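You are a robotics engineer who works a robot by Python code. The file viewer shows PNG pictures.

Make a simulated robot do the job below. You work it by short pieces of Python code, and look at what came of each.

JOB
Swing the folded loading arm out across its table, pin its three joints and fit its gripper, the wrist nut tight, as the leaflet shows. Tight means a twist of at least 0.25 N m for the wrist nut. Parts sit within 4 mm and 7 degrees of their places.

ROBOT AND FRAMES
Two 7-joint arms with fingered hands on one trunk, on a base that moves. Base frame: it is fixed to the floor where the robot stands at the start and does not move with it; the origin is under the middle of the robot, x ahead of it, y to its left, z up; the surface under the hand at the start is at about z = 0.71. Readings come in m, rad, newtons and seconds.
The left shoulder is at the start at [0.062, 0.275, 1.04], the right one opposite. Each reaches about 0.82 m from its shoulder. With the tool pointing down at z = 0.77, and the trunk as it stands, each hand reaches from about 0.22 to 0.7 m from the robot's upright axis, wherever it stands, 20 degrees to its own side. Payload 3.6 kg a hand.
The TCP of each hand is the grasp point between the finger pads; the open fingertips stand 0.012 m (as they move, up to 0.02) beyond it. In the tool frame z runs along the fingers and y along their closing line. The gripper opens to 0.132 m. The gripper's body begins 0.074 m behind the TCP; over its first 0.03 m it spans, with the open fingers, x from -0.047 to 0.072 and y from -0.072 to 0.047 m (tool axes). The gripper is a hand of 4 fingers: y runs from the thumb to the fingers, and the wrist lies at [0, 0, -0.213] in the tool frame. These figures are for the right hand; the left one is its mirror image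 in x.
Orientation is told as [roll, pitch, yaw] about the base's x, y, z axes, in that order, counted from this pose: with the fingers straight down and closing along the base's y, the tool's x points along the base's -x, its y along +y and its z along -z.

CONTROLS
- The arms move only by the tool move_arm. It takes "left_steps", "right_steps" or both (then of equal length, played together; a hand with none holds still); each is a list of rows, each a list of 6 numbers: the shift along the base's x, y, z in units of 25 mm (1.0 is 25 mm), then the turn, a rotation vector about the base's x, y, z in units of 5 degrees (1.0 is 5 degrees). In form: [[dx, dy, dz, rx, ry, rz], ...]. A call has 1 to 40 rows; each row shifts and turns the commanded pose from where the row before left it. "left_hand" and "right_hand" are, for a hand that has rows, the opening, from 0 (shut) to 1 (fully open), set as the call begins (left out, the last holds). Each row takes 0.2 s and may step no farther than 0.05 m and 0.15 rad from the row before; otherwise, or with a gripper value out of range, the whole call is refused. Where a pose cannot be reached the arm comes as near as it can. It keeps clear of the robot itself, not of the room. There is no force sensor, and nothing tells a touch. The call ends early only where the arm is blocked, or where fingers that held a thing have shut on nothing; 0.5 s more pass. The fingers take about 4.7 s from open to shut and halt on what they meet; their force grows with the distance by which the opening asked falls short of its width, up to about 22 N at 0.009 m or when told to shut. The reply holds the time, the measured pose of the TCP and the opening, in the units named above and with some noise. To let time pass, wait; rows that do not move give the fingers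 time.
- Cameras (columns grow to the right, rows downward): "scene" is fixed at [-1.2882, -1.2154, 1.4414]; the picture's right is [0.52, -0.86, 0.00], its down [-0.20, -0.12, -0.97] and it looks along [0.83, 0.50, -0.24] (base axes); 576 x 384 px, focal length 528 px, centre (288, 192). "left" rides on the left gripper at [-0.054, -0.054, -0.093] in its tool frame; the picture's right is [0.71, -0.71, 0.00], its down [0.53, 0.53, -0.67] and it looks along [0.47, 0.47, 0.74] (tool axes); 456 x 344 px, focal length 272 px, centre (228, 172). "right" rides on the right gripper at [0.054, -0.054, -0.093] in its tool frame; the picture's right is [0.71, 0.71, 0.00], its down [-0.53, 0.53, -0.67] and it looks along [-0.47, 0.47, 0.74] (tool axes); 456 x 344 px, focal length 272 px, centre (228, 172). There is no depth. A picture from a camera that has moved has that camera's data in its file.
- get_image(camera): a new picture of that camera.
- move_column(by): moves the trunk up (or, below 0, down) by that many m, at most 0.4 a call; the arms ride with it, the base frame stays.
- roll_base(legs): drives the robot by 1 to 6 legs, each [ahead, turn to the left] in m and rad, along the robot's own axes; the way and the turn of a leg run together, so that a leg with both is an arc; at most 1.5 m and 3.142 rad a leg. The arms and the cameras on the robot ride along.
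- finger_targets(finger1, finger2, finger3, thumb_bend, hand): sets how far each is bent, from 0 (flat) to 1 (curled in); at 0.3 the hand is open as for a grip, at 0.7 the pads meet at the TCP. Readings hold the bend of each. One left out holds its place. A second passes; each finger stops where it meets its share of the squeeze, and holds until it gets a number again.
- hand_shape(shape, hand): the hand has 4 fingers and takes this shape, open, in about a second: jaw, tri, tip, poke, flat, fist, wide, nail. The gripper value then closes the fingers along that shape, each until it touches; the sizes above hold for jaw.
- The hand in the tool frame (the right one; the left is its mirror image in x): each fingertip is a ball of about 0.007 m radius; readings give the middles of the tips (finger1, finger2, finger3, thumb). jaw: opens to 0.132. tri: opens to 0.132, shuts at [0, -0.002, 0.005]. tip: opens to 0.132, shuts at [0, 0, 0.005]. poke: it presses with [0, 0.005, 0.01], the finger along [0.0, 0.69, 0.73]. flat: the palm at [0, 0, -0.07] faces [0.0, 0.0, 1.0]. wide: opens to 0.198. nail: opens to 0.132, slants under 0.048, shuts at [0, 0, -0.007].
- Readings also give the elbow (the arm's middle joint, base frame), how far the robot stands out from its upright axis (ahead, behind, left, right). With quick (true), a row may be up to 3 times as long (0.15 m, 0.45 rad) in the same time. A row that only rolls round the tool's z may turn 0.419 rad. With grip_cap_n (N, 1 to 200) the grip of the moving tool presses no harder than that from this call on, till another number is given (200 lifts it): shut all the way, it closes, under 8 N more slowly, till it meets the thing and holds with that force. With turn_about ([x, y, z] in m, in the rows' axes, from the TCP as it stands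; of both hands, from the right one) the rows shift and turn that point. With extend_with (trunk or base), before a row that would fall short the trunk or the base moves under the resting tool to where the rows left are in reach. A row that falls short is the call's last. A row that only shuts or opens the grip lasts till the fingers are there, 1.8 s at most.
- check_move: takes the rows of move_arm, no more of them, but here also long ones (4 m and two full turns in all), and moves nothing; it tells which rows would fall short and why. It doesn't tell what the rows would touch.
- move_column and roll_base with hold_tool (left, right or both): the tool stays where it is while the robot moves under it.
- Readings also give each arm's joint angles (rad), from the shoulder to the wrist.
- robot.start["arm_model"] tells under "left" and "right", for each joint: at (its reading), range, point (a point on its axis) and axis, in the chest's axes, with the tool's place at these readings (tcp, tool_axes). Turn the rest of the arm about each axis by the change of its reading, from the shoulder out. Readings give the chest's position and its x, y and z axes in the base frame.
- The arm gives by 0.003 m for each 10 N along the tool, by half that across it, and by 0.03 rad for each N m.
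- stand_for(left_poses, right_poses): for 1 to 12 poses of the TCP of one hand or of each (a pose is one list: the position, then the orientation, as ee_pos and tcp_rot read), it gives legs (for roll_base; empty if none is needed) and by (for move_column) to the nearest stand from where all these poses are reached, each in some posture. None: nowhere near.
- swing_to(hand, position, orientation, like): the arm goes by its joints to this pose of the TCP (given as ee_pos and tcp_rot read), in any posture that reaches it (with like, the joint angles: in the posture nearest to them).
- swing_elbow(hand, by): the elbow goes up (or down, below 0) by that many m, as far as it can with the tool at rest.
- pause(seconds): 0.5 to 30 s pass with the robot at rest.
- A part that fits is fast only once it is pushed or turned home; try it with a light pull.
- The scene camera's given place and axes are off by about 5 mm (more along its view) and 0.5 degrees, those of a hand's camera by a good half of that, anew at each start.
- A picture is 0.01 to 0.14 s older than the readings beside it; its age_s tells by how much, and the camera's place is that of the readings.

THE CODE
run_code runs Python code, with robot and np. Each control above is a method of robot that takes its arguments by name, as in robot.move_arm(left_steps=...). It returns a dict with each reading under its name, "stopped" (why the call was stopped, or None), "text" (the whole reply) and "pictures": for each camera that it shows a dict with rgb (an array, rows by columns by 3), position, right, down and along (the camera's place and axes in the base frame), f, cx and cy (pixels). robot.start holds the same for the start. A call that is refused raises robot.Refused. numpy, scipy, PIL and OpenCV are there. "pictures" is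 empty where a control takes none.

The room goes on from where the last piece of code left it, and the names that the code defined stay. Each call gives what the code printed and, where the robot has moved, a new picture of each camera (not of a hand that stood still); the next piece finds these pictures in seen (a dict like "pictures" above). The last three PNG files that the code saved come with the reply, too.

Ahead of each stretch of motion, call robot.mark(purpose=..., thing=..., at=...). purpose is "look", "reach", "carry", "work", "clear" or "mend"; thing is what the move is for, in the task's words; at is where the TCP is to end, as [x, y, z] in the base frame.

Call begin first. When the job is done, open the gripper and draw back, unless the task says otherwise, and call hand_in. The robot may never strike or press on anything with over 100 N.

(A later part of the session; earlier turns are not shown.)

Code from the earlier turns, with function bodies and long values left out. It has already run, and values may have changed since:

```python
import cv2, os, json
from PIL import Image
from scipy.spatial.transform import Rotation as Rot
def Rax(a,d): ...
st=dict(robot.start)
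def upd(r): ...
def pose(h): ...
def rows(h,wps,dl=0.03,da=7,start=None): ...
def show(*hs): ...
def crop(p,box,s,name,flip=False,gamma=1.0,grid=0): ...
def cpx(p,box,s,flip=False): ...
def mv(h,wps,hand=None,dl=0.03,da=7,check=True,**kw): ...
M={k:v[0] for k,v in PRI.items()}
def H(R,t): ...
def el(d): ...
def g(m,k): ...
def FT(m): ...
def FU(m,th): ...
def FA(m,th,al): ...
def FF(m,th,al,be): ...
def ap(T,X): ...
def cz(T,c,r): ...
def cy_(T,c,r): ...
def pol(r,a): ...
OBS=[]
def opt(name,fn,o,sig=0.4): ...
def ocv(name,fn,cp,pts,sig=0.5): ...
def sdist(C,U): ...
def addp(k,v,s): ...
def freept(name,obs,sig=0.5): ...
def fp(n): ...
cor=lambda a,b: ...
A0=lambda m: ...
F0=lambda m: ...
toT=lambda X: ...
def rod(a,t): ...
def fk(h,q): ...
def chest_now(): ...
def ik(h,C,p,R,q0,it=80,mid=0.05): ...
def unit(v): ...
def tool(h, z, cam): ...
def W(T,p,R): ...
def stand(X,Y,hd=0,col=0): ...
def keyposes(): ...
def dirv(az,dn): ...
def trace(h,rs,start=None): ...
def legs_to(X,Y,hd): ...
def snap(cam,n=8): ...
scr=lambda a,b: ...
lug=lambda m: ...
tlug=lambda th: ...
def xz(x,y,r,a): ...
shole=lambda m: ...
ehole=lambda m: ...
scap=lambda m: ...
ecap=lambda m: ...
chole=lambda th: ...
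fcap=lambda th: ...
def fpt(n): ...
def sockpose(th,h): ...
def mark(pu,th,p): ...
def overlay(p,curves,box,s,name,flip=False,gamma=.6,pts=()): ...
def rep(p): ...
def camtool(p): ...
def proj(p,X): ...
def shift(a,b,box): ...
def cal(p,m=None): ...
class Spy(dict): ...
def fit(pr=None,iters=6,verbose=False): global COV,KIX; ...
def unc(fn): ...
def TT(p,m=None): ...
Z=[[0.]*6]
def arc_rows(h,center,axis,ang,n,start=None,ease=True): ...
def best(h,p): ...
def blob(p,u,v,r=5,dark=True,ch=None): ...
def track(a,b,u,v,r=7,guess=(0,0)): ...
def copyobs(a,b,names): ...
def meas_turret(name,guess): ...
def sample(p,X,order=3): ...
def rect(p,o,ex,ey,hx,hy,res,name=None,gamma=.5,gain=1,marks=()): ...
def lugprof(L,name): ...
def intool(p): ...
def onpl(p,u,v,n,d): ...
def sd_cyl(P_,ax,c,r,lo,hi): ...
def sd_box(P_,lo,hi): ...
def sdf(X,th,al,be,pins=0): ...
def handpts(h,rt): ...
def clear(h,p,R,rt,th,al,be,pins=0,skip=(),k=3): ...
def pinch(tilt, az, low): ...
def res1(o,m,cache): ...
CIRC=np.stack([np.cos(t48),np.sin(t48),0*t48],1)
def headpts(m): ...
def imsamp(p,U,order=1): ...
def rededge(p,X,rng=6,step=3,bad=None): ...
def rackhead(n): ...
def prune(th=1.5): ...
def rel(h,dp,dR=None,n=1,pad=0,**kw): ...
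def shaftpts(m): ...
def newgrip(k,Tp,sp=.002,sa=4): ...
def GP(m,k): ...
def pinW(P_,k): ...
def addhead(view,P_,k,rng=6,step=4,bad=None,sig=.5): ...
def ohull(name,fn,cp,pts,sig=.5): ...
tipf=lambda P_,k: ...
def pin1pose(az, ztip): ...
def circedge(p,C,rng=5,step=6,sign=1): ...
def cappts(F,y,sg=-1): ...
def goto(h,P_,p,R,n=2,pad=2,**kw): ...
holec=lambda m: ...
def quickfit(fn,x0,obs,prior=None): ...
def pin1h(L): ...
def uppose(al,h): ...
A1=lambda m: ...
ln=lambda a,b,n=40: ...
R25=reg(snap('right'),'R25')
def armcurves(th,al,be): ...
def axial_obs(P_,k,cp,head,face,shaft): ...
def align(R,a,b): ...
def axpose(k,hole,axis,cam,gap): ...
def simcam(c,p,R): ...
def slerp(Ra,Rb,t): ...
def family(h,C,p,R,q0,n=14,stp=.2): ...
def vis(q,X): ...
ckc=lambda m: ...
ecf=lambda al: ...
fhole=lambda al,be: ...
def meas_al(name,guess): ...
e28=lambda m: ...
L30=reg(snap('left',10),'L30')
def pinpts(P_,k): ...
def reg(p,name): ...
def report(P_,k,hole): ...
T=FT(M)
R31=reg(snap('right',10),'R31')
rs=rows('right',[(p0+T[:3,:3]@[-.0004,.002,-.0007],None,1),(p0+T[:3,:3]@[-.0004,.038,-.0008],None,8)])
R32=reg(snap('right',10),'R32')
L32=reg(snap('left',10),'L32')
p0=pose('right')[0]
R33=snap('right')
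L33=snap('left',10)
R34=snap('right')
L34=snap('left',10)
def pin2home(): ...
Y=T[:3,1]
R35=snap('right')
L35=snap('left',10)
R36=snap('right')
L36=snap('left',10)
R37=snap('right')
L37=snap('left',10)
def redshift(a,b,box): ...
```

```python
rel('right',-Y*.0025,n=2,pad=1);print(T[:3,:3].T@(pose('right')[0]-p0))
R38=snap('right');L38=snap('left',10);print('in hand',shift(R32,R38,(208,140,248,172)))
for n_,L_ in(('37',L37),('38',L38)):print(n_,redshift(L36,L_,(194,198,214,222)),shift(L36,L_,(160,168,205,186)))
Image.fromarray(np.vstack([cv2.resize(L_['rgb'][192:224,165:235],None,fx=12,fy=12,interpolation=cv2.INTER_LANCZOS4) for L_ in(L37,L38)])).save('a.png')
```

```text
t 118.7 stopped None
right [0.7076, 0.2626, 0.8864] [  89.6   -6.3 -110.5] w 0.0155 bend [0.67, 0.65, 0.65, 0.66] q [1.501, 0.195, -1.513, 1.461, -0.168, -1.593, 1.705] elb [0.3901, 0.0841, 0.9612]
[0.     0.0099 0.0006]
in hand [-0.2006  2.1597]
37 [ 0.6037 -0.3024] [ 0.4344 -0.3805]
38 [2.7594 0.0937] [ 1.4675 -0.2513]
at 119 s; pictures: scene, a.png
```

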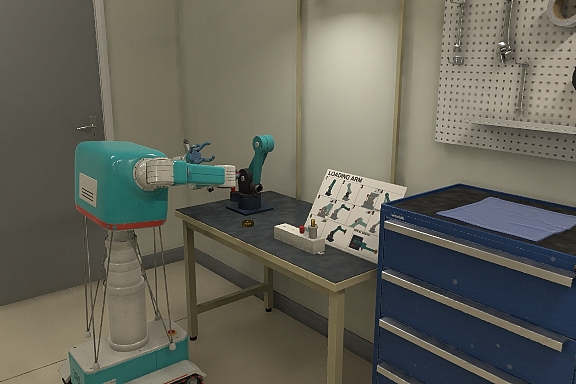

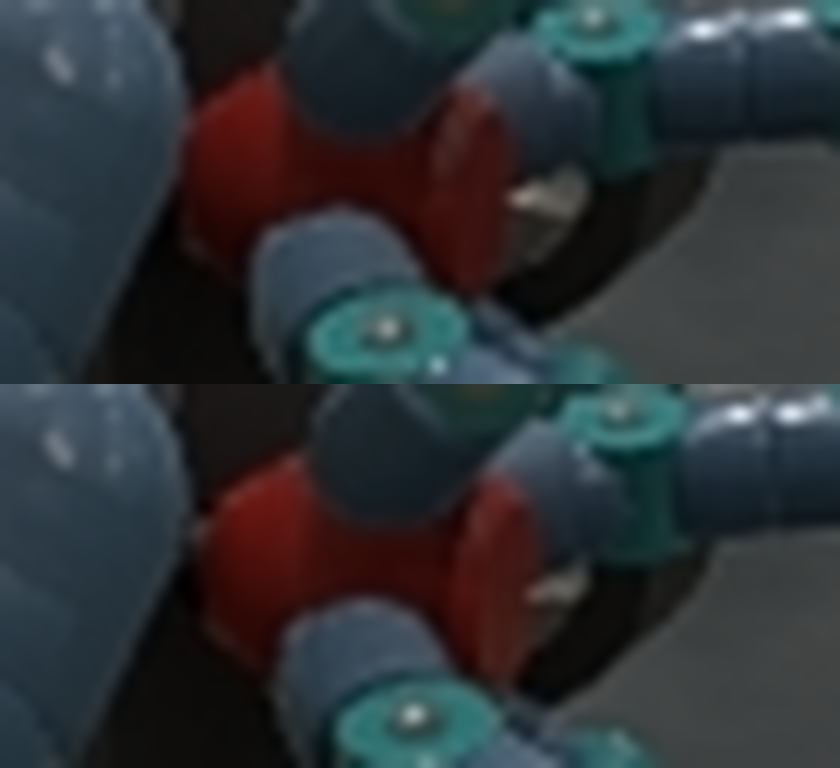

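```python
rel('right',Y*.0065,n=3)
T=FT(M);AL=M['al29'];BE0=AL-155
Rf=tool('right',[0,1,0],[1,0,0])
def forepose(be,y): return W(FF(M,'th10',AL,be),[.14,y,0],Rf)
print(clear('right',*forepose(BE0,-.029),[.048]*4,0,AL,BE0,pins=2,k=4))
p0,R0_=pose('right');pb=p0-Y*.035;pa,Ra=forepose(BE0,-.065)
c=robot.check_move(right_steps=rows('right',[(pb,None,1),(pa,Ra,1),(*forepose(BE0,-.029),1)]+[(*forepose(b,-.029),1) for b in np.linspace(BE0,5,9)[1:]]))['text'];print(c)
mark('clear','pin',pb)
upd(robot.move_arm(right_steps=Z*5+rows('right',[(pb-Y*.003,None,3)]),right_hand=.3));show('right')
assert c.startswith('every')
mark('reach','loading arm',forepose(BE0,-.029)[0])
mv('right',[(forepose(BE0,-.085)[0],Ra,7),(pa,Ra,2)],hand=.62)
R39=reg(snap('right'),'R39');L39=reg(snap('left'),'L39')
Fm=FF(M,'th10',AL,BE0)
overlay(R39,[ap(Fm,ln([.04,-.036,z],[.19,-.036,z])) for z in(-.017,0,.017)],(80,0,376,300),3,'a.png',flip=True)
def pinhome(hole): return ap(H(FU(M,'th10')[:3,:3]@Rax([1,0,0],90),hole),headpts(M)+[0,0,M['hh']])[::3]
overlay(L39,[pinhome(chole('th10')(M)),ckc(M)],(155,170,235,235),12,'b.png')
```

```text
t 119.5 stopped None
right [0.7087, 0.2627, 0.8852] [  89.7   -6.4 -110.5] w 0.0152 bend [0.67, 0.65, 0.65, 0.66] q [1.501, 0.194, -1.51, 1.449, -0.166, -1.58, 1.703] elb [0.3901, 0.0841, 0.9612]
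[(0.8, 'cheek', 'f1m'), (4.3, 'sock', 'thd'), (8.4, 'fore', 'f1d'), (8.5, 'upper', 'f2d')]
every row is in reach
right fingertips at the last pose, as now bent (base frame): [[0.642, -0.035, 1.056], [0.65, -0.016, 1.052], [0.65, -0.014, 1.074], [0.644, -0.033, 1.073]]
t 122.4 stopped None
right [0.6743, 0.2732, 0.8859] [  89.7   -6.4 -110.5] w 0.0398 bend [0.58, 0.58, 0.58, 0.58] q [1.494, 0.202, -1.52, 1.583, -0.173, -1.707, 1.693] elb [0.3872, 0.0806, 0.9604]
t 124.7 stopped None
right [0.6598, 0.1426, 0.9135] [  90.1  -35.5 -109.6] w 0.0819 bend [0.45, 0.45, 0.45, 0.45] q [1.614, 0.625, -1.689, 1.901, -0.096, -1.606, 1.361] elb [0.3535, -0.0292, 1.0331]
at 125 s; pictures: scene, right, a.png, b.png
```

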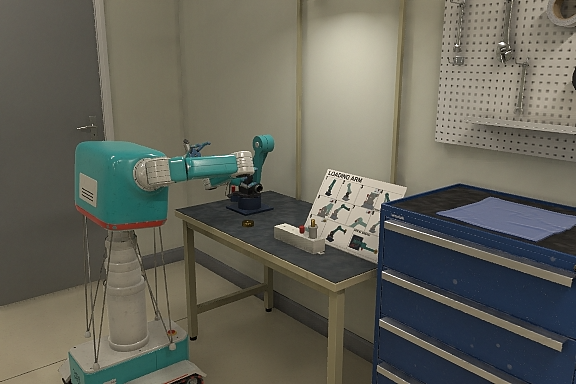

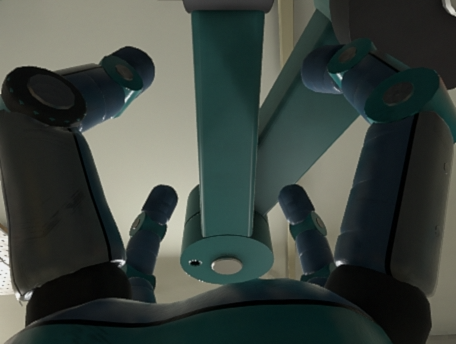

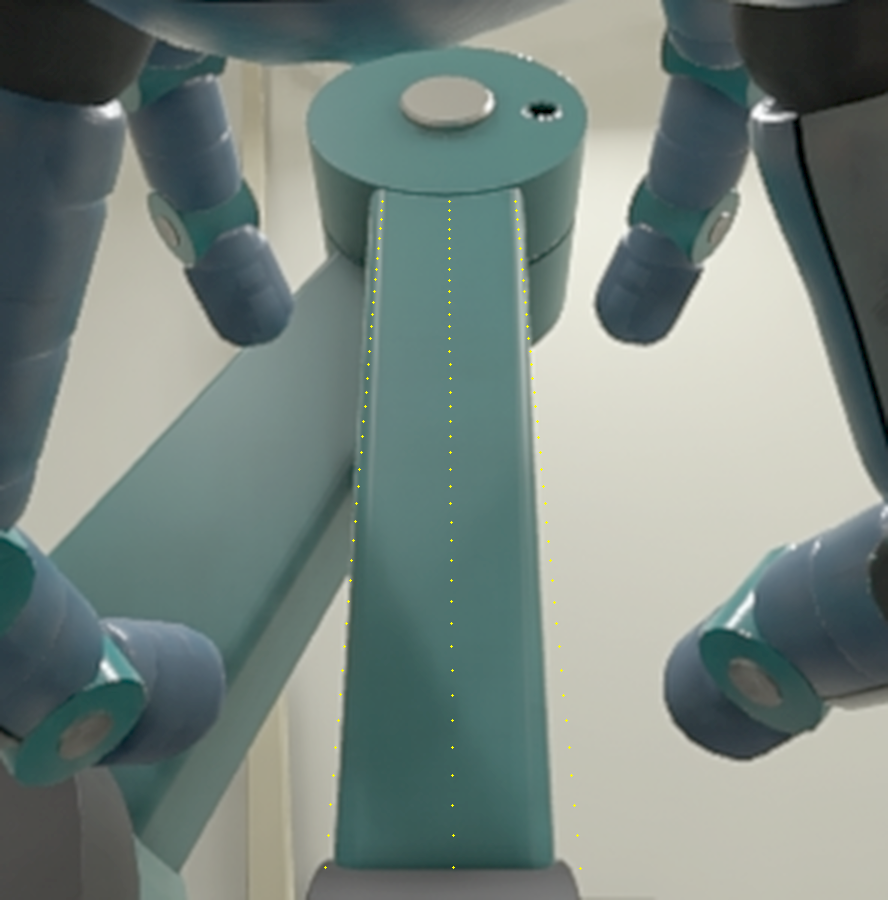

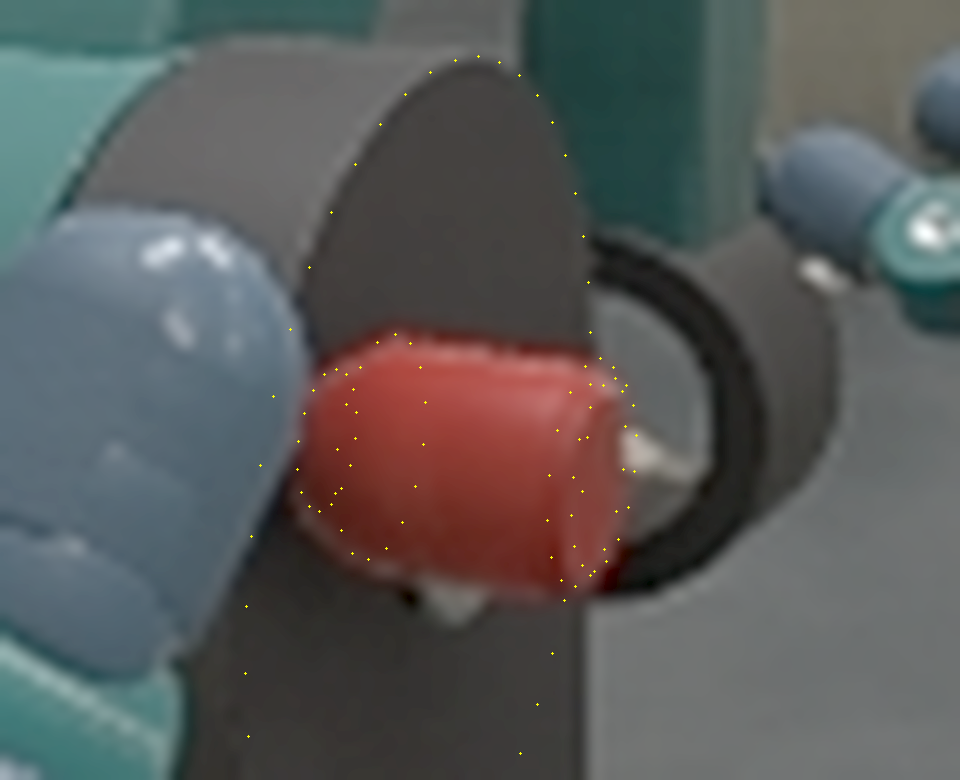

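```python
a39=cpx(R39,(80,0,376,300),3,True);addp('al39',AL,1);addp('be39',BE0,2);addp('w0',.019,.003);addp('w1',.0145,.003);addp('yf',-.036,.001);addp('fha',90,3)
fhole=lambda al,be:(lambda m:ap(FF(m,'th10',al,be),xz(0,m['y0'],m['her'],m['fha'])))
def forehull(al,be): return lambda m:ap(FF(m,'th10',al,be),[[x,y,s_*w] for x,w in((0,m['w0']),(.2,m['w1'])) for y in(m['yf']+.002,-.013) for s_ in(1,-1)])
ehub=lambda al:(lambda m:cy_(FA(m,'th10',al),[m['L1'],m['y0'],0],m['re']))
opt('ecapf',ecf('al39'),a39(447.5,101),.4);opt('fhole',fhole('al39','be39'),a39(541.5,110),.4)
ocv('ehub0',ehub('al39'),a39,[(307,122),(335,78),(390,52),(450,46),(510,53),(563,80),(587,122),(447,193),(400,190),(495,190)],.6)
ohull('fore',forehull('al39','be39'),a39,[(345,650),(336,840),(553,840),(544,650),(533,400),(359,400)],.6)
fit(pr=['al29','al39','be39','fha','her','hea','w0','w1','yf','y0'],iters=5);rep(R39)
AL=M['al39'];BE0=M['be39']
mark('reach','loading arm',forepose(BE0,-.029)[0])
goto('right',R39,*forepose(BE0,-.029),n=5,pad=0,right_hand=.54)
upd(robot.move_arm(right_steps=Z,right_hand=0.));show('right');print(st['right_fingertips'])
R40=snap('right')
elc=ap(FA(M,'th10',AL),[M['L1'],0,0]);yax=FU(M,'th10')[:3,1]
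rs,pe=arc_rows('right',elc,-yax,-BE0-1.5,26,start=best('right',R40));print(toT(pe))
c=robot.check_move(right_steps=rs)['text'];assert c.startswith('every'),c
assert st['right_gripper_width']>.02
mark('work','loading arm',pe)
upd(robot.move_arm(right_steps=rs+Z));show('right');print(toT(pose('right')[0]),st['right_fingertips'])
R41=reg(snap('right'),'R41');L41=reg(snap('left',10),'L41');S41=snap('scene')
crop(L41,(160,25,280,110),9,'a.png',gamma=.7);crop(R41,(80,0,376,300),3,'b.png',flip=True,gamma=.6)
```

```text
al29 55.5216±0.1501; al39 55.6061±0.2238; be39 -99.7213±0.1124; fha 92.0915±1.4192; her 0.0273±0.0003; hea 34.6659±1.1943; w0 0.0212±0.0006; w1 0.0144±0.0002; yf -0.0360±0.0010; y0 -0.0373±0.0005
ecapf [ 0.1  -0.04] | fhole [-0.12 -0.1 ] | ehub0 0.43 | fore 0.12
move [-0.0005  0.0347  0.0013] [0.258  0.1777 0.1038]
t 126.1 stopped None
right [0.6939, 0.1324, 0.9156] [  89.6  -35.2 -109.4] w 0.0713 bend [0.49, 0.48, 0.48, 0.49] q [1.623, 0.611, -1.681, 1.77, -0.075, -1.485, 1.368] elb [0.3557, -0.0228, 1.0352]
t 127.9 stopped None
right [0.6944, 0.1322, 0.9154] [  89.6  -35.2 -109.4] w 0.0472 bend [0.59, 0.58, 0.55, 0.55] q [1.623, 0.611, -1.681, 1.768, -0.075, -1.484, 1.367] elb [0.3557, -0.0228, 1.0352]
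[[0.0249, -0.0005, 0.0038], [0.0005, 0.0269, 0.0037], [-0.0314, 0.0007, 0.0059], [-0.0002, -0.0309, 0.0052]]
[ 0.263  -0.0286  1.0469]
t 133.8 stopped None
right [0.639, -0.0218, 1.0452] [-89.1 -46.2  69.7] w 0.047 bend [0.59, 0.58, 0.55, 0.55] q [2.185, 1.117, -2.157, 2.046, 0.084, -1.129, -0.112] elb [0.2327, -0.0884, 1.1995]
[ 0.2631 -0.0289  1.0452] [[0.026, 0.0006, 0.0048], [0.0005, 0.0269, 0.0037], [-0.0306, 0.0005, 0.0049], [0.0, -0.0294, 0.0036]]
at 134 s; pictures: scene, right, a.png, b.png
```

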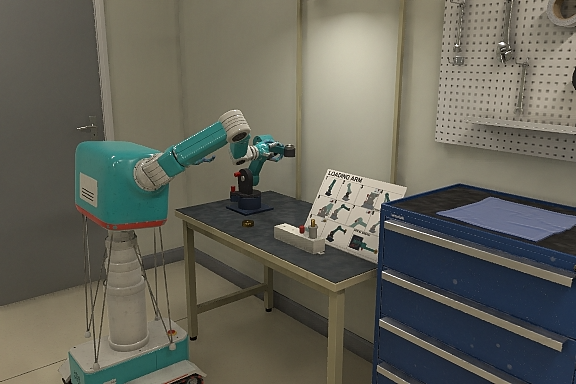

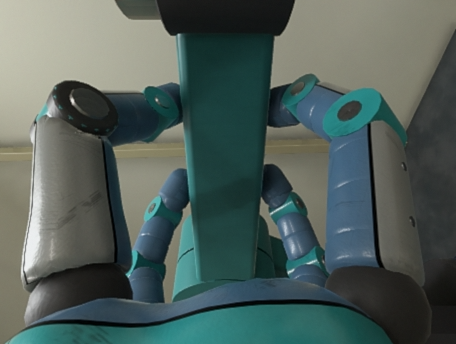

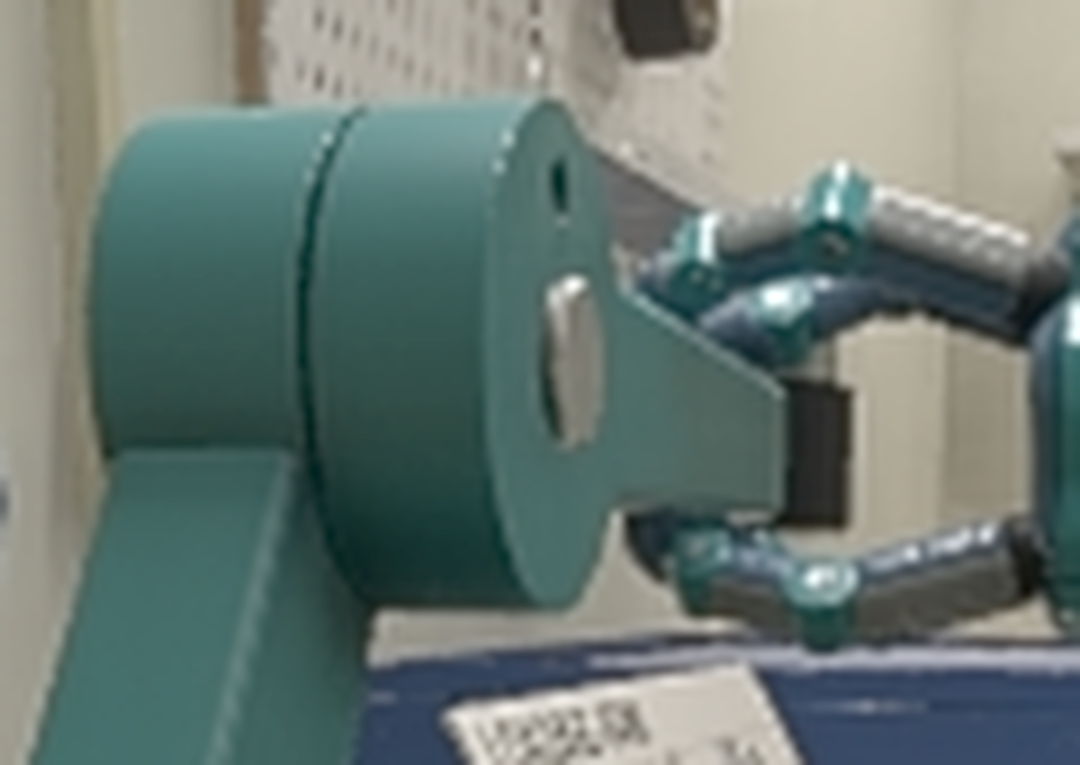

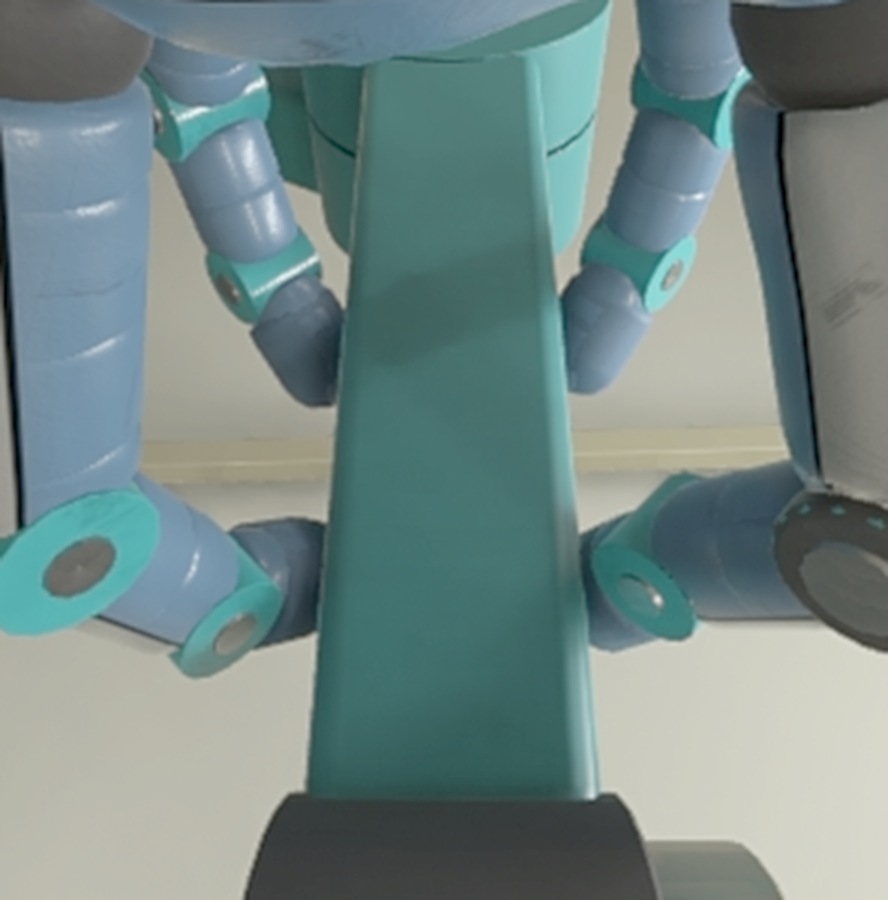

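```python
a41=cpx(R41,(80,0,376,300),3,True);l41=cpx(L41,(160,25,280,110),9);addp('al41',AL,1);addp('be41',-2,3)
ehub1=lambda al:(lambda m:cy_(FA(m,'th10',al),[m['L1'],m['y1']-.0005,0],m['re']))
def sockhull(al,be): return lambda m:ap(FF(m,'th10',al,be),np.vstack([CIRC*m['rb']+[m['L2'],m['yk'],z] for z in(m['hb'],m['hb2'])]))
def hubhull(al): return lambda m:ap(FA(m,'th10',al),np.vstack([CIRC[:,[0,2,1]]*(m['re']+.0003)+[m['L1'],y,0] for y in(m['y0'],m['y2'])]))
ohull('fore',forehull('al41','be41'),a41,[(307,780),(314,690),(332,450),(348,280),(600,780),(592,690),(573,450),(556,270)],.6)
ohull('hub',hubhull('al41'),a41,[(304,90),(320,210),(607,50),(596,130),(583,210)],.6)
opt('ecapf',ecf('al41'),l41(580,363),.4);opt('fhole',fhole('al41','be41'),l41(560,188),.5)
ocv('ehub0',ehub('al41'),l41,[(545,97),(500,160),(484,330),(497,500),(550,608),(596,560),(600,180)],.5);ocv('ehub1',ehub1('al41'),l41,[(345,122),(315,195),(302,300),(305,420)],.4)
ohull('sockh',sockhull('al41','be41'),l41,[(800,378),(800,529),(850,450),(835,383),(832,528)],.4)
ohull('fore',forehull('al41','be41'),l41,[(660,309),(750,366),(660,505),(750,512)],.5)
U=rededge(L41,pinhome(chole('th10')(M)),rng=6,step=5);addp('p2out',0,.002)
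p2fn=lambda m:ap(H(FU(m,'th10')[:3,:3]@Rax([1,0,0],90),chole('th10')(m)),headpts(m)+[0,0,m['hh']+m['p2out']]);OBS.append(('pin2h','h',p2fn,L41,U,1.))
fit(pr=['al39','al41','be41','fha','hea','p2out'],iters=6);rep(R41);rep(L41)
print(unc(lambda m:np.array([m['be41']-m['al41'],m['hea']-m['fha'],m['alf']+m['hsa']])))
```

```text
al39 55.5443±0.2194; al41 54.9955±0.2097; be41 -1.6183±0.0972; fha 91.6198±1.3629; hea 34.5307±1.1843; p2out 0.0004±0.0008
fore 0.29 | hub 0.37
ecapf [-0.37  0.08] | fhole [-0.25 -0.38] | ehub0 0.25 | ehub1 0.39 | sockh 0.18 | fore 0.45 | pin2h 0.56
(array([-56.6139, -57.0891, 145.7974]), array([0.2447, 1.7985, 0.2324]))
at 134 s; pictures: none, as the robot has not moved
```

```python
rs,pe=arc_rows('right',elc,-yax,1.2,2,start=best('right',R41),ease=False)
mark('work','loading arm',pe)
upd(robot.move_arm(right_steps=rs+Z));show('right')
def meas_fore(name,useR=True):
    L=reg(snap('left',10),'L'+name);addp('al'+name,55.2,1);addp('be'+name,-.5,3);al,be='al'+name,'be'+name
    de=shift(L41,L,(168,33,226,95));dc=shift(L41,L,(160,168,212,222));ds=shift(L41,L,(243,62,258,88));print('shifts elbow',de,'cheek',dc,'socket',ds)
    for o in list(OBS):
        if o[3] is L41:
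            fn,d={'ecapf':(ecf(al),de),'fhole':(None,0),'ehub0':(ehub(al),de),'ehub1':(ehub1(al),de),'sockh':(sockhull(al,be),ds),'fore':(None,0),'pin2h':(p2fn,dc)}[o[0]]
            if fn:OBS.append((o[0],o[1],fn,L,o[4]+d,o[5]))
    fit(pr=[al,be],iters=3)
    overlay(L,[sockhull(al,be)(M)[::2]],(200,25,280,110),10,'a.png');return L
L42=meas_fore('42');R42=snap('right');print(np.degrees(Rot.from_matrix(TT(R42)[:3,:3]@TT(R41)[:3,:3].T).as_rotvec())@-yax,shift(R41,R42,(110,2,300,45)),shift(R41,R42,(172,225,290,275)))
```

```text
t 134.9 stopped None
right [0.6401, -0.022, 1.0477] [-89.2 -45.   69.6] w 0.047 bend [0.59, 0.58, 0.55, 0.55] q [2.197, 1.117, -2.162, 2.044, 0.091, -1.122, -0.134] elb [0.2297, -0.0852, 1.2019]
shifts elbow [-0.1592  0.0179] cheek [-0.0705  0.0538] socket [ 0.0087 -2.4437]
al42 55.3292±0.2517; be42 -0.3663±0.2058
1.3147661226926792 [-0.2546  0.1024] [0.043  0.2351]
at 135 s; pictures: scene, right, a.png
```

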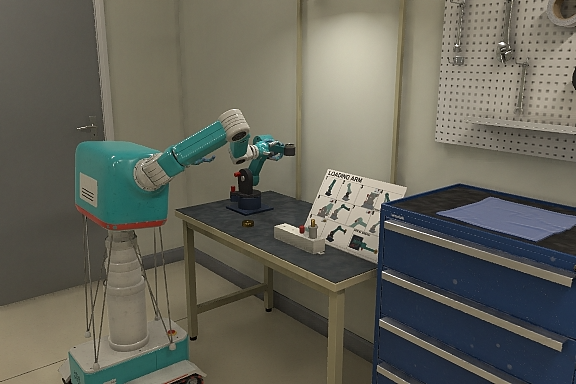

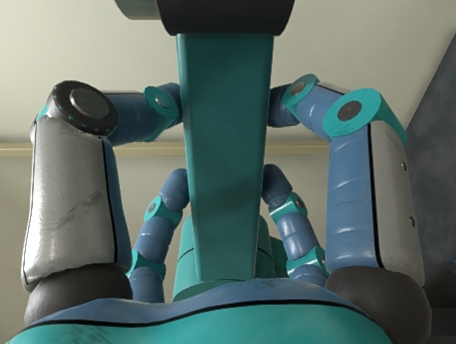

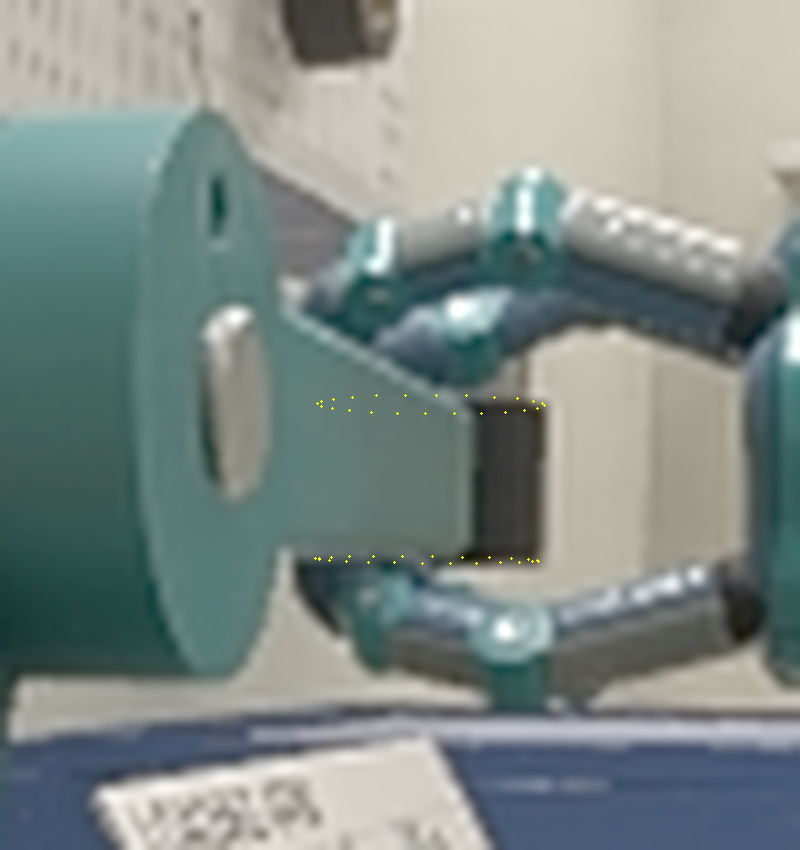

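```python
mark('clear','loading arm',pose('right')[0]-Y*.05)
upd(robot.move_arm(right_steps=Z,right_hand=.52));show('right')
L43=meas_fore('43')
```

```text
t 136.3 stopped None
right [0.6399, -0.0213, 1.0505] [-90.  -45.4  70.4] w 0.0683 bend [0.49, 0.49, 0.49, 0.49] q [2.192, 1.117, -2.159, 2.04, 0.079, -1.127, -0.126] elb [0.2297, -0.0866, 1.201]
shifts elbow [-0.6587  0.2636] cheek [-0.3111  0.1374] socket [-0.4541 -2.6366]
al43 55.2601±0.2481; be43 -0.1147±0.2050
at 136 s; pictures: scene, right, a.png
```

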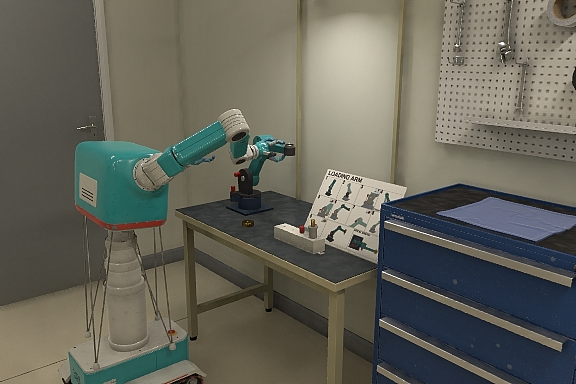

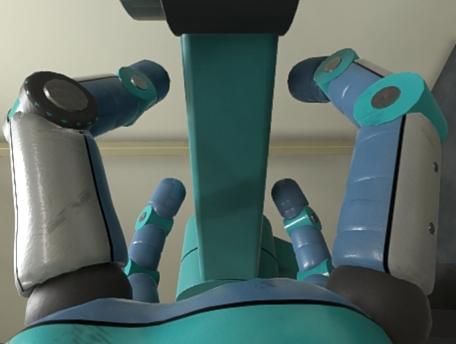

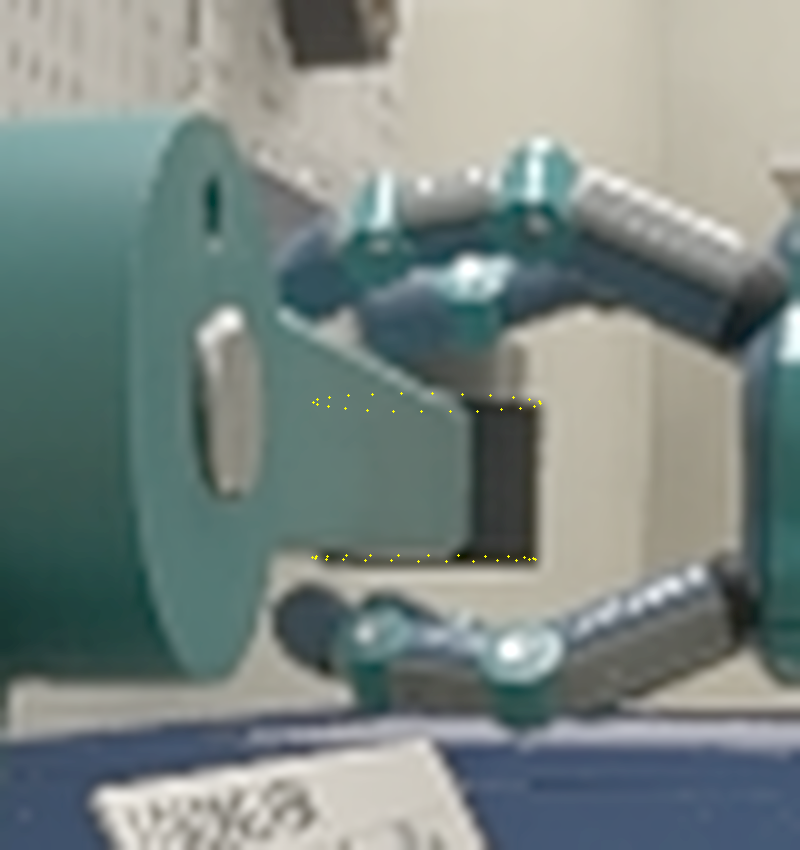

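```python
T=FT(M);Rv=T[:3,:3]@tool('right',[0,0,-1],[0,-1,0]);p0,R0_=pose('right');pb=p0-Y*.045;ph3=fp('pin3')+[0,0,.03]
w3=[(pb,R0_,2),(ph3+[0,0,.05]-T[:3,0]*.015,Rv,18),(ph3,Rv,3)]
print(min(clear('right',a,b,[.04]*4,0,55.2,0,pins=2,k=1)[0] for a,b in trace('right',rows('right',w3))[1:]))
mark('reach','pin',fp('pin3')-[0,0,.0055])
mv('right',w3[:1]);mv('right',w3[1:],hand=.3)
R44=reg(snap('right'),'R44')
U=rededge(R44,rackhead('pin3')(M),rng=7,step=4,bad=lambda u:u[1]<proj(cal(R44),fp('pin3'))[1]-10);OBS.append(('pin3','h',rackhead('pin3'),R44,U,.8));print(len(U))
fit(pr=[],iters=3);rep(R44);print(unc(lambda m:ap(np.linalg.inv(TT(R44,m)),fpt('pin3')(m))))
overlay(R44,[rackhead('pin3')(M)[::2]],(60,20,340,220),4,'b.png',flip=True,gamma=.8)
```

```text
(13.3, 'stud', 'thm')
t 137.2 stopped None
right [0.5965, -0.0063, 1.0487] [-90.1 -45.3  70.4] w 0.0681 bend [0.49, 0.49, 0.49, 0.49] q [2.241, 1.182, -2.18, 2.224, 0.084, -1.239, -0.138] elb [0.2118, -0.094, 1.2072]
t 141.8 stopped None
right [0.4403, -0.2543, 0.8206] [  0.2   0.1 -64.3] w 0.0391 bend [0.58, 0.58, 0.58, 0.58] q [1.805, 1.335, -2.063, 1.199, 2.1, -1.218, -0.763] elb [0.1842, -0.1446, 1.1185]
19

pin3 0.24
(array([-0.0005, -0.0007,  0.0301]), array([0.0005, 0.0004, 0.0008]))
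at 142 s; pictures: scene, right, b.png
```

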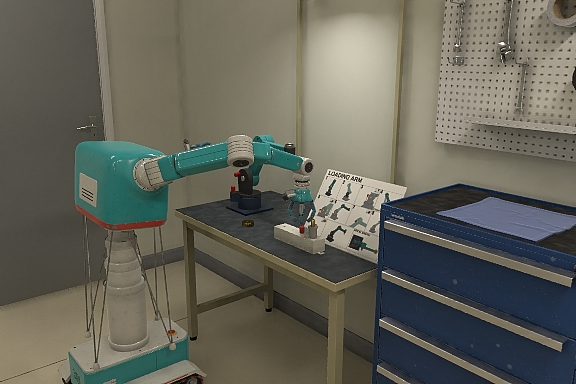

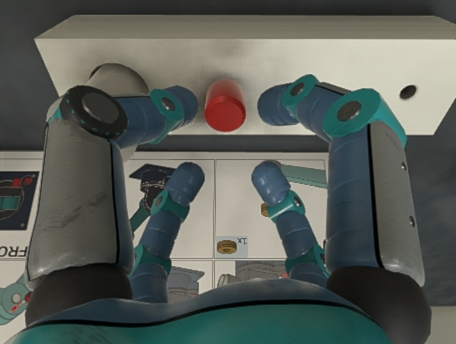

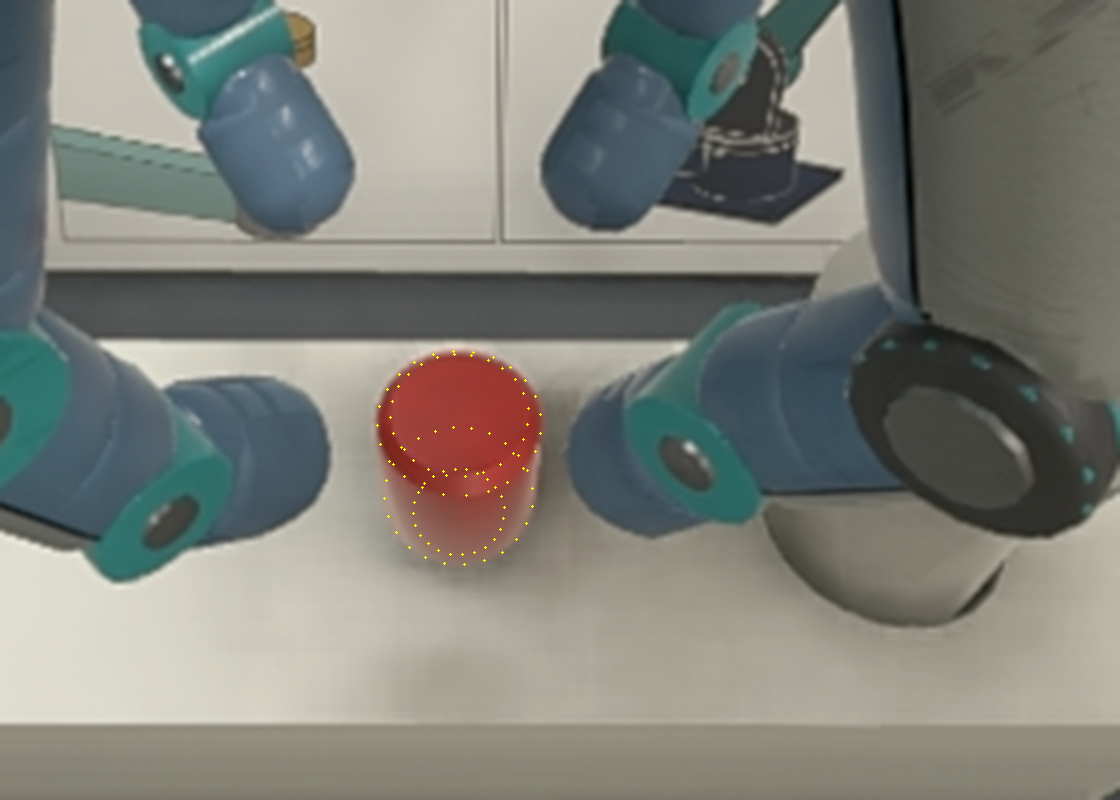

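```python
Tr=TT(R44);pg3=fp('pin3')-[0,0,.0055]-Rv@[-.0006,.0008,0]
upd(robot.move_arm(right_steps=rows('right',[(pg3+[0,0,.024],Rv,2),(pg3,Rv,4)],start=(Tr[:3,3],Tr[:3,:3]))));show('right')
R45=reg(snap('right'),'R45')
upd(robot.move_arm(right_steps=Z,right_hand=0.));show('right');print(st['right_fingertips'])
assert .011<st['right_gripper_width']<.02
mark('carry','pin',pg3+[0,0,.095])
rel('right',[0,0,.095],n=9);print(st['right_fingertips'])
R46=reg(snap('right'),'R46')
crop(R46,(178,60,278,190),7,'a.png',flip=True,gamma=.8)
crop(R46,(50,25,190,135),7,'b.png',flip=True,gamma=.8)
crop(R25,(0,25,140,135),7,'c.png',flip=True,gamma=.8)
```

```text
t 143.3 stopped None
right [0.4378, -0.2549, 0.785] [ -0.3   0.1 -64.6] w 0.0391 bend [0.58, 0.58, 0.58, 0.58] q [1.751, 1.3, -2.098, 1.194, 2.117, -1.14, -0.761] elb [0.1929, -0.1478, 1.1073]
t 144.9 stopped None
right [0.4378, -0.2552, 0.7852] [ -0.2   0.1 -64.6] w 0.0156 bend [0.66, 0.65, 0.65, 0.65] q [1.751, 1.302, -2.098, 1.194, 2.117, -1.138, -0.761] elb [0.1929, -0.1478, 1.1073]
[[0.0143, 0.0, 0.0044], [0.0, 0.0163, 0.0053], [-0.0146, 0.0007, 0.0052], [-0.0005, -0.0129, 0.0052]]
t 147.2 stopped None
right [0.4392, -0.255, 0.8817] [ -0.3   0.1 -64.6] w 0.016 bend [0.66, 0.65, 0.65, 0.65] q [1.936, 1.356, -2.084, 1.175, 2.105, -1.353, -0.764] elb [0.1778, -0.1412, 1.1452]
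[[0.0143, 0.0, 0.0044], [0.0, 0.0163, 0.0053], [-0.0146, 0.0007, 0.0052], [0.0, -0.0141, 0.0047]]
at 147 s; pictures: scene, right, a.png, b.png, c.png
```

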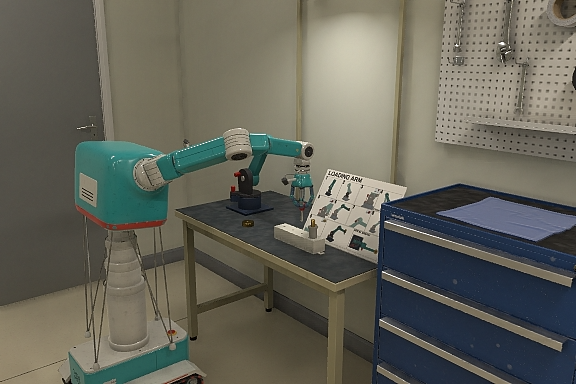

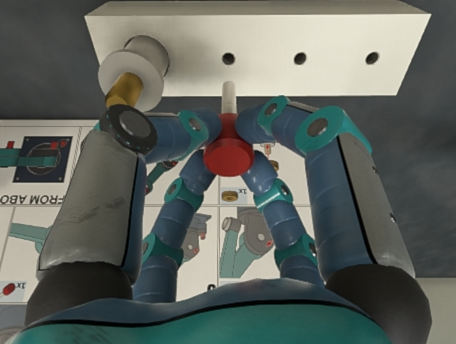

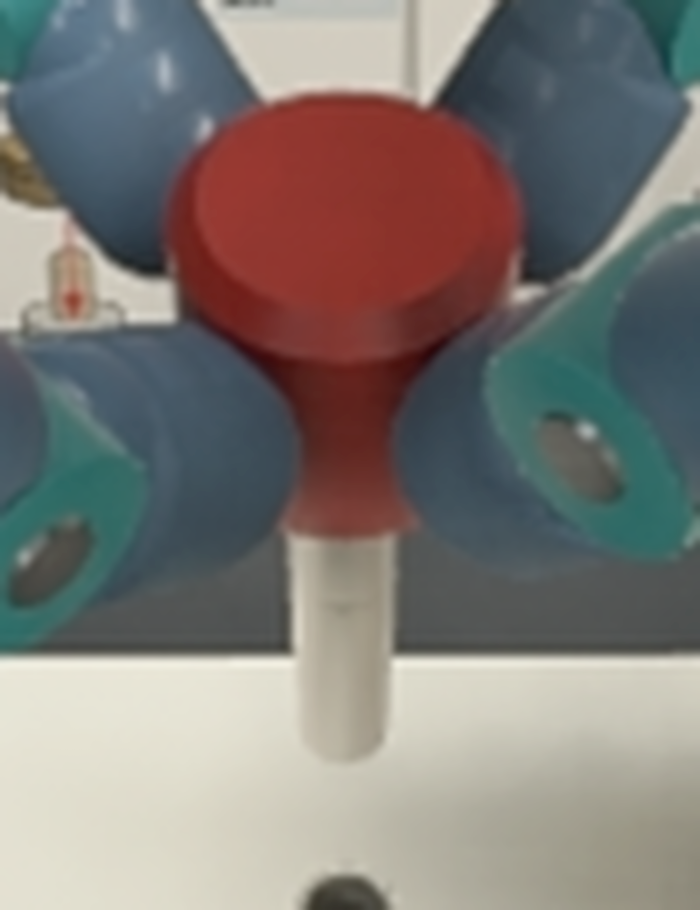

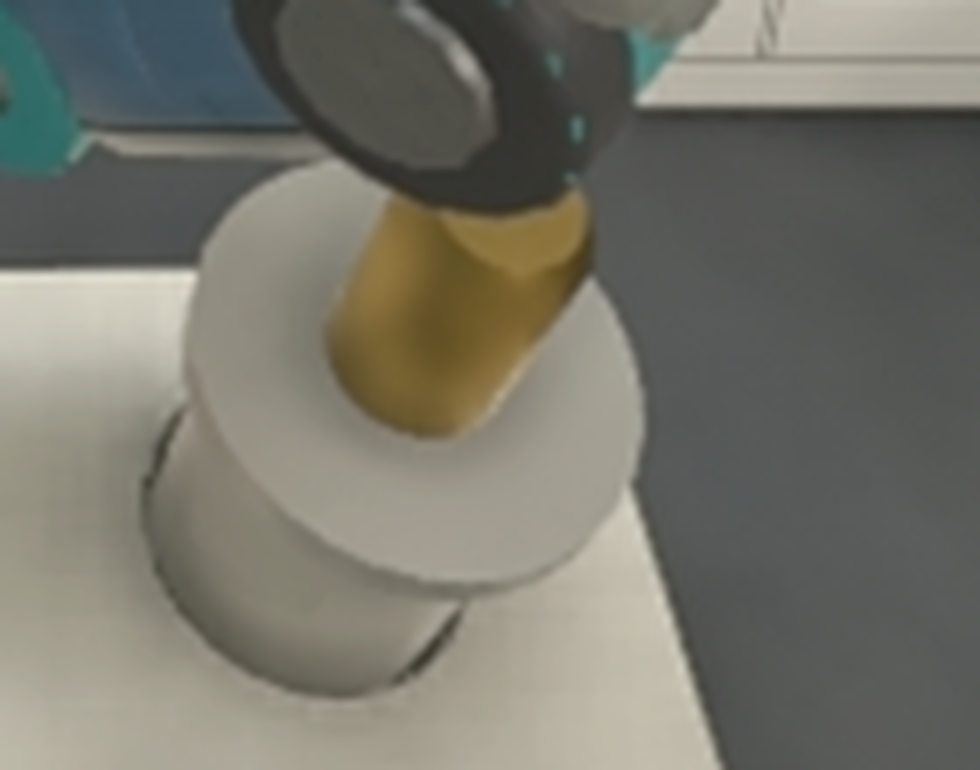

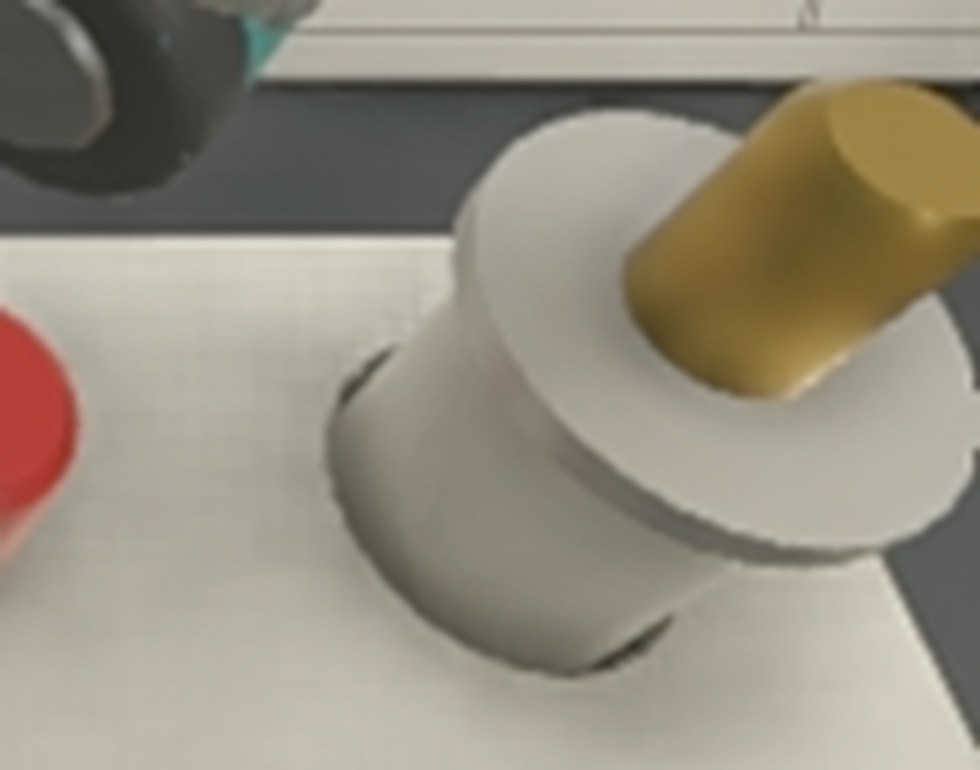

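```python
U=rededge(R45,rackhead('pin3')(M),rng=6,step=4,bad=lambda u:u[1]<148);OBS.append(('pin3','h',rackhead('pin3'),R45,U,.8))
newgrip('g3',np.linalg.inv(TT(R45))@H(np.eye(3),fp('pin3')),sp=.001,sa=4)
r46=cpx(R46,(178,60,278,190),7,True)
axial_obs(R46,'g3',r46,[(165,238),(182,175),(228,122),(285,98),(345,91),(415,103),(470,132),(510,180),(524,240),(345,537)],[(196,203),(216,257),(267,299),(345,314),(425,295),(475,255),(493,205)],[(288,560),(294,640),(300,720),(314,750),(343,762),(373,750),(388,720),(394,640),(397,560)])
fit(pr=[],iters=4);rep(R46)
print('top',GP(M,'g3')[:3,3],'dir',np.degrees(-GP(M,'g3')[:3,2]))
T=FT(M);yax=FU(M,'th10')[:3,1];h3f=fhole('al43','be43');h3=h3f(M);CAM3=np.array([0,0,-1.])
p,R=axpose('g3',h3,yax,CAM3,.02);p0,R0_=pose('right');pq=axpose('g3',h3,yax,CAM3,.032)[0]
for pm,fr in(([.33,-.17,.97],.35),([.3,-.16,1.0],.45)):
    w3=[(ap(T,pm),slerp(R0_,R,fr)),(pq,R),(p,R,2)];tr=trace('right',rows('right',w3))
    c=robot.check_move(right_steps=rows('right',w3+[(*axpose('g3',h3,yax,CAM3,-.055),1)]))['text'].split('\n')[0]
    print(c,min(clear('right',a,b,[.016]*4,0,55.2,0,pins=2,k=1)[0] for a,b in tr),min((round(v.min(),3),k) for k,v in sdf(np.array([a+b@[0,0,.069] for a,b in tr]),0,55.2,0,2).items()))
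    if c.startswith('every'):break
assert c.startswith('every')
mark('carry','pin',p)
mv('right',w3);upd(robot.pause(seconds=.5))
R47=reg(snap('right',10),'R47');L47=reg(snap('left',10),'L47')
overlay(R47,pinpts(R47,'g3')[1:],(155,0,305,120),7,'a.png',flip=True,pts=[h3],gamma=.6)
B47=(195,25,305,95);overlay(L47,pinpts(R47,'g3'),B47,10,'b.png',pts=[h3],gamma=.7)
```

```text
headm 0.46 | face 0.15 | shaft 0.23
top [ 0.0001  0.0015 -0.0055] dir [ 0.3605 -0.1341 57.2945]
every row is in reach (72.8, 'stud', 'thd') (np.float64(0.02), 'elbow')
t 151.5 stopped None
right [0.5928, 0.1407, 1.0757] [  91.2  -45.  -110.3] w 0.0172 bend [0.66, 0.65, 0.65, 0.65] q [2.279, 0.822, -1.908, 2.236, 0.408, -1.583, 1.395] elb [0.2856, -0.0094, 1.2303]
at 152 s; pictures: scene, right, a.png, b.png
```

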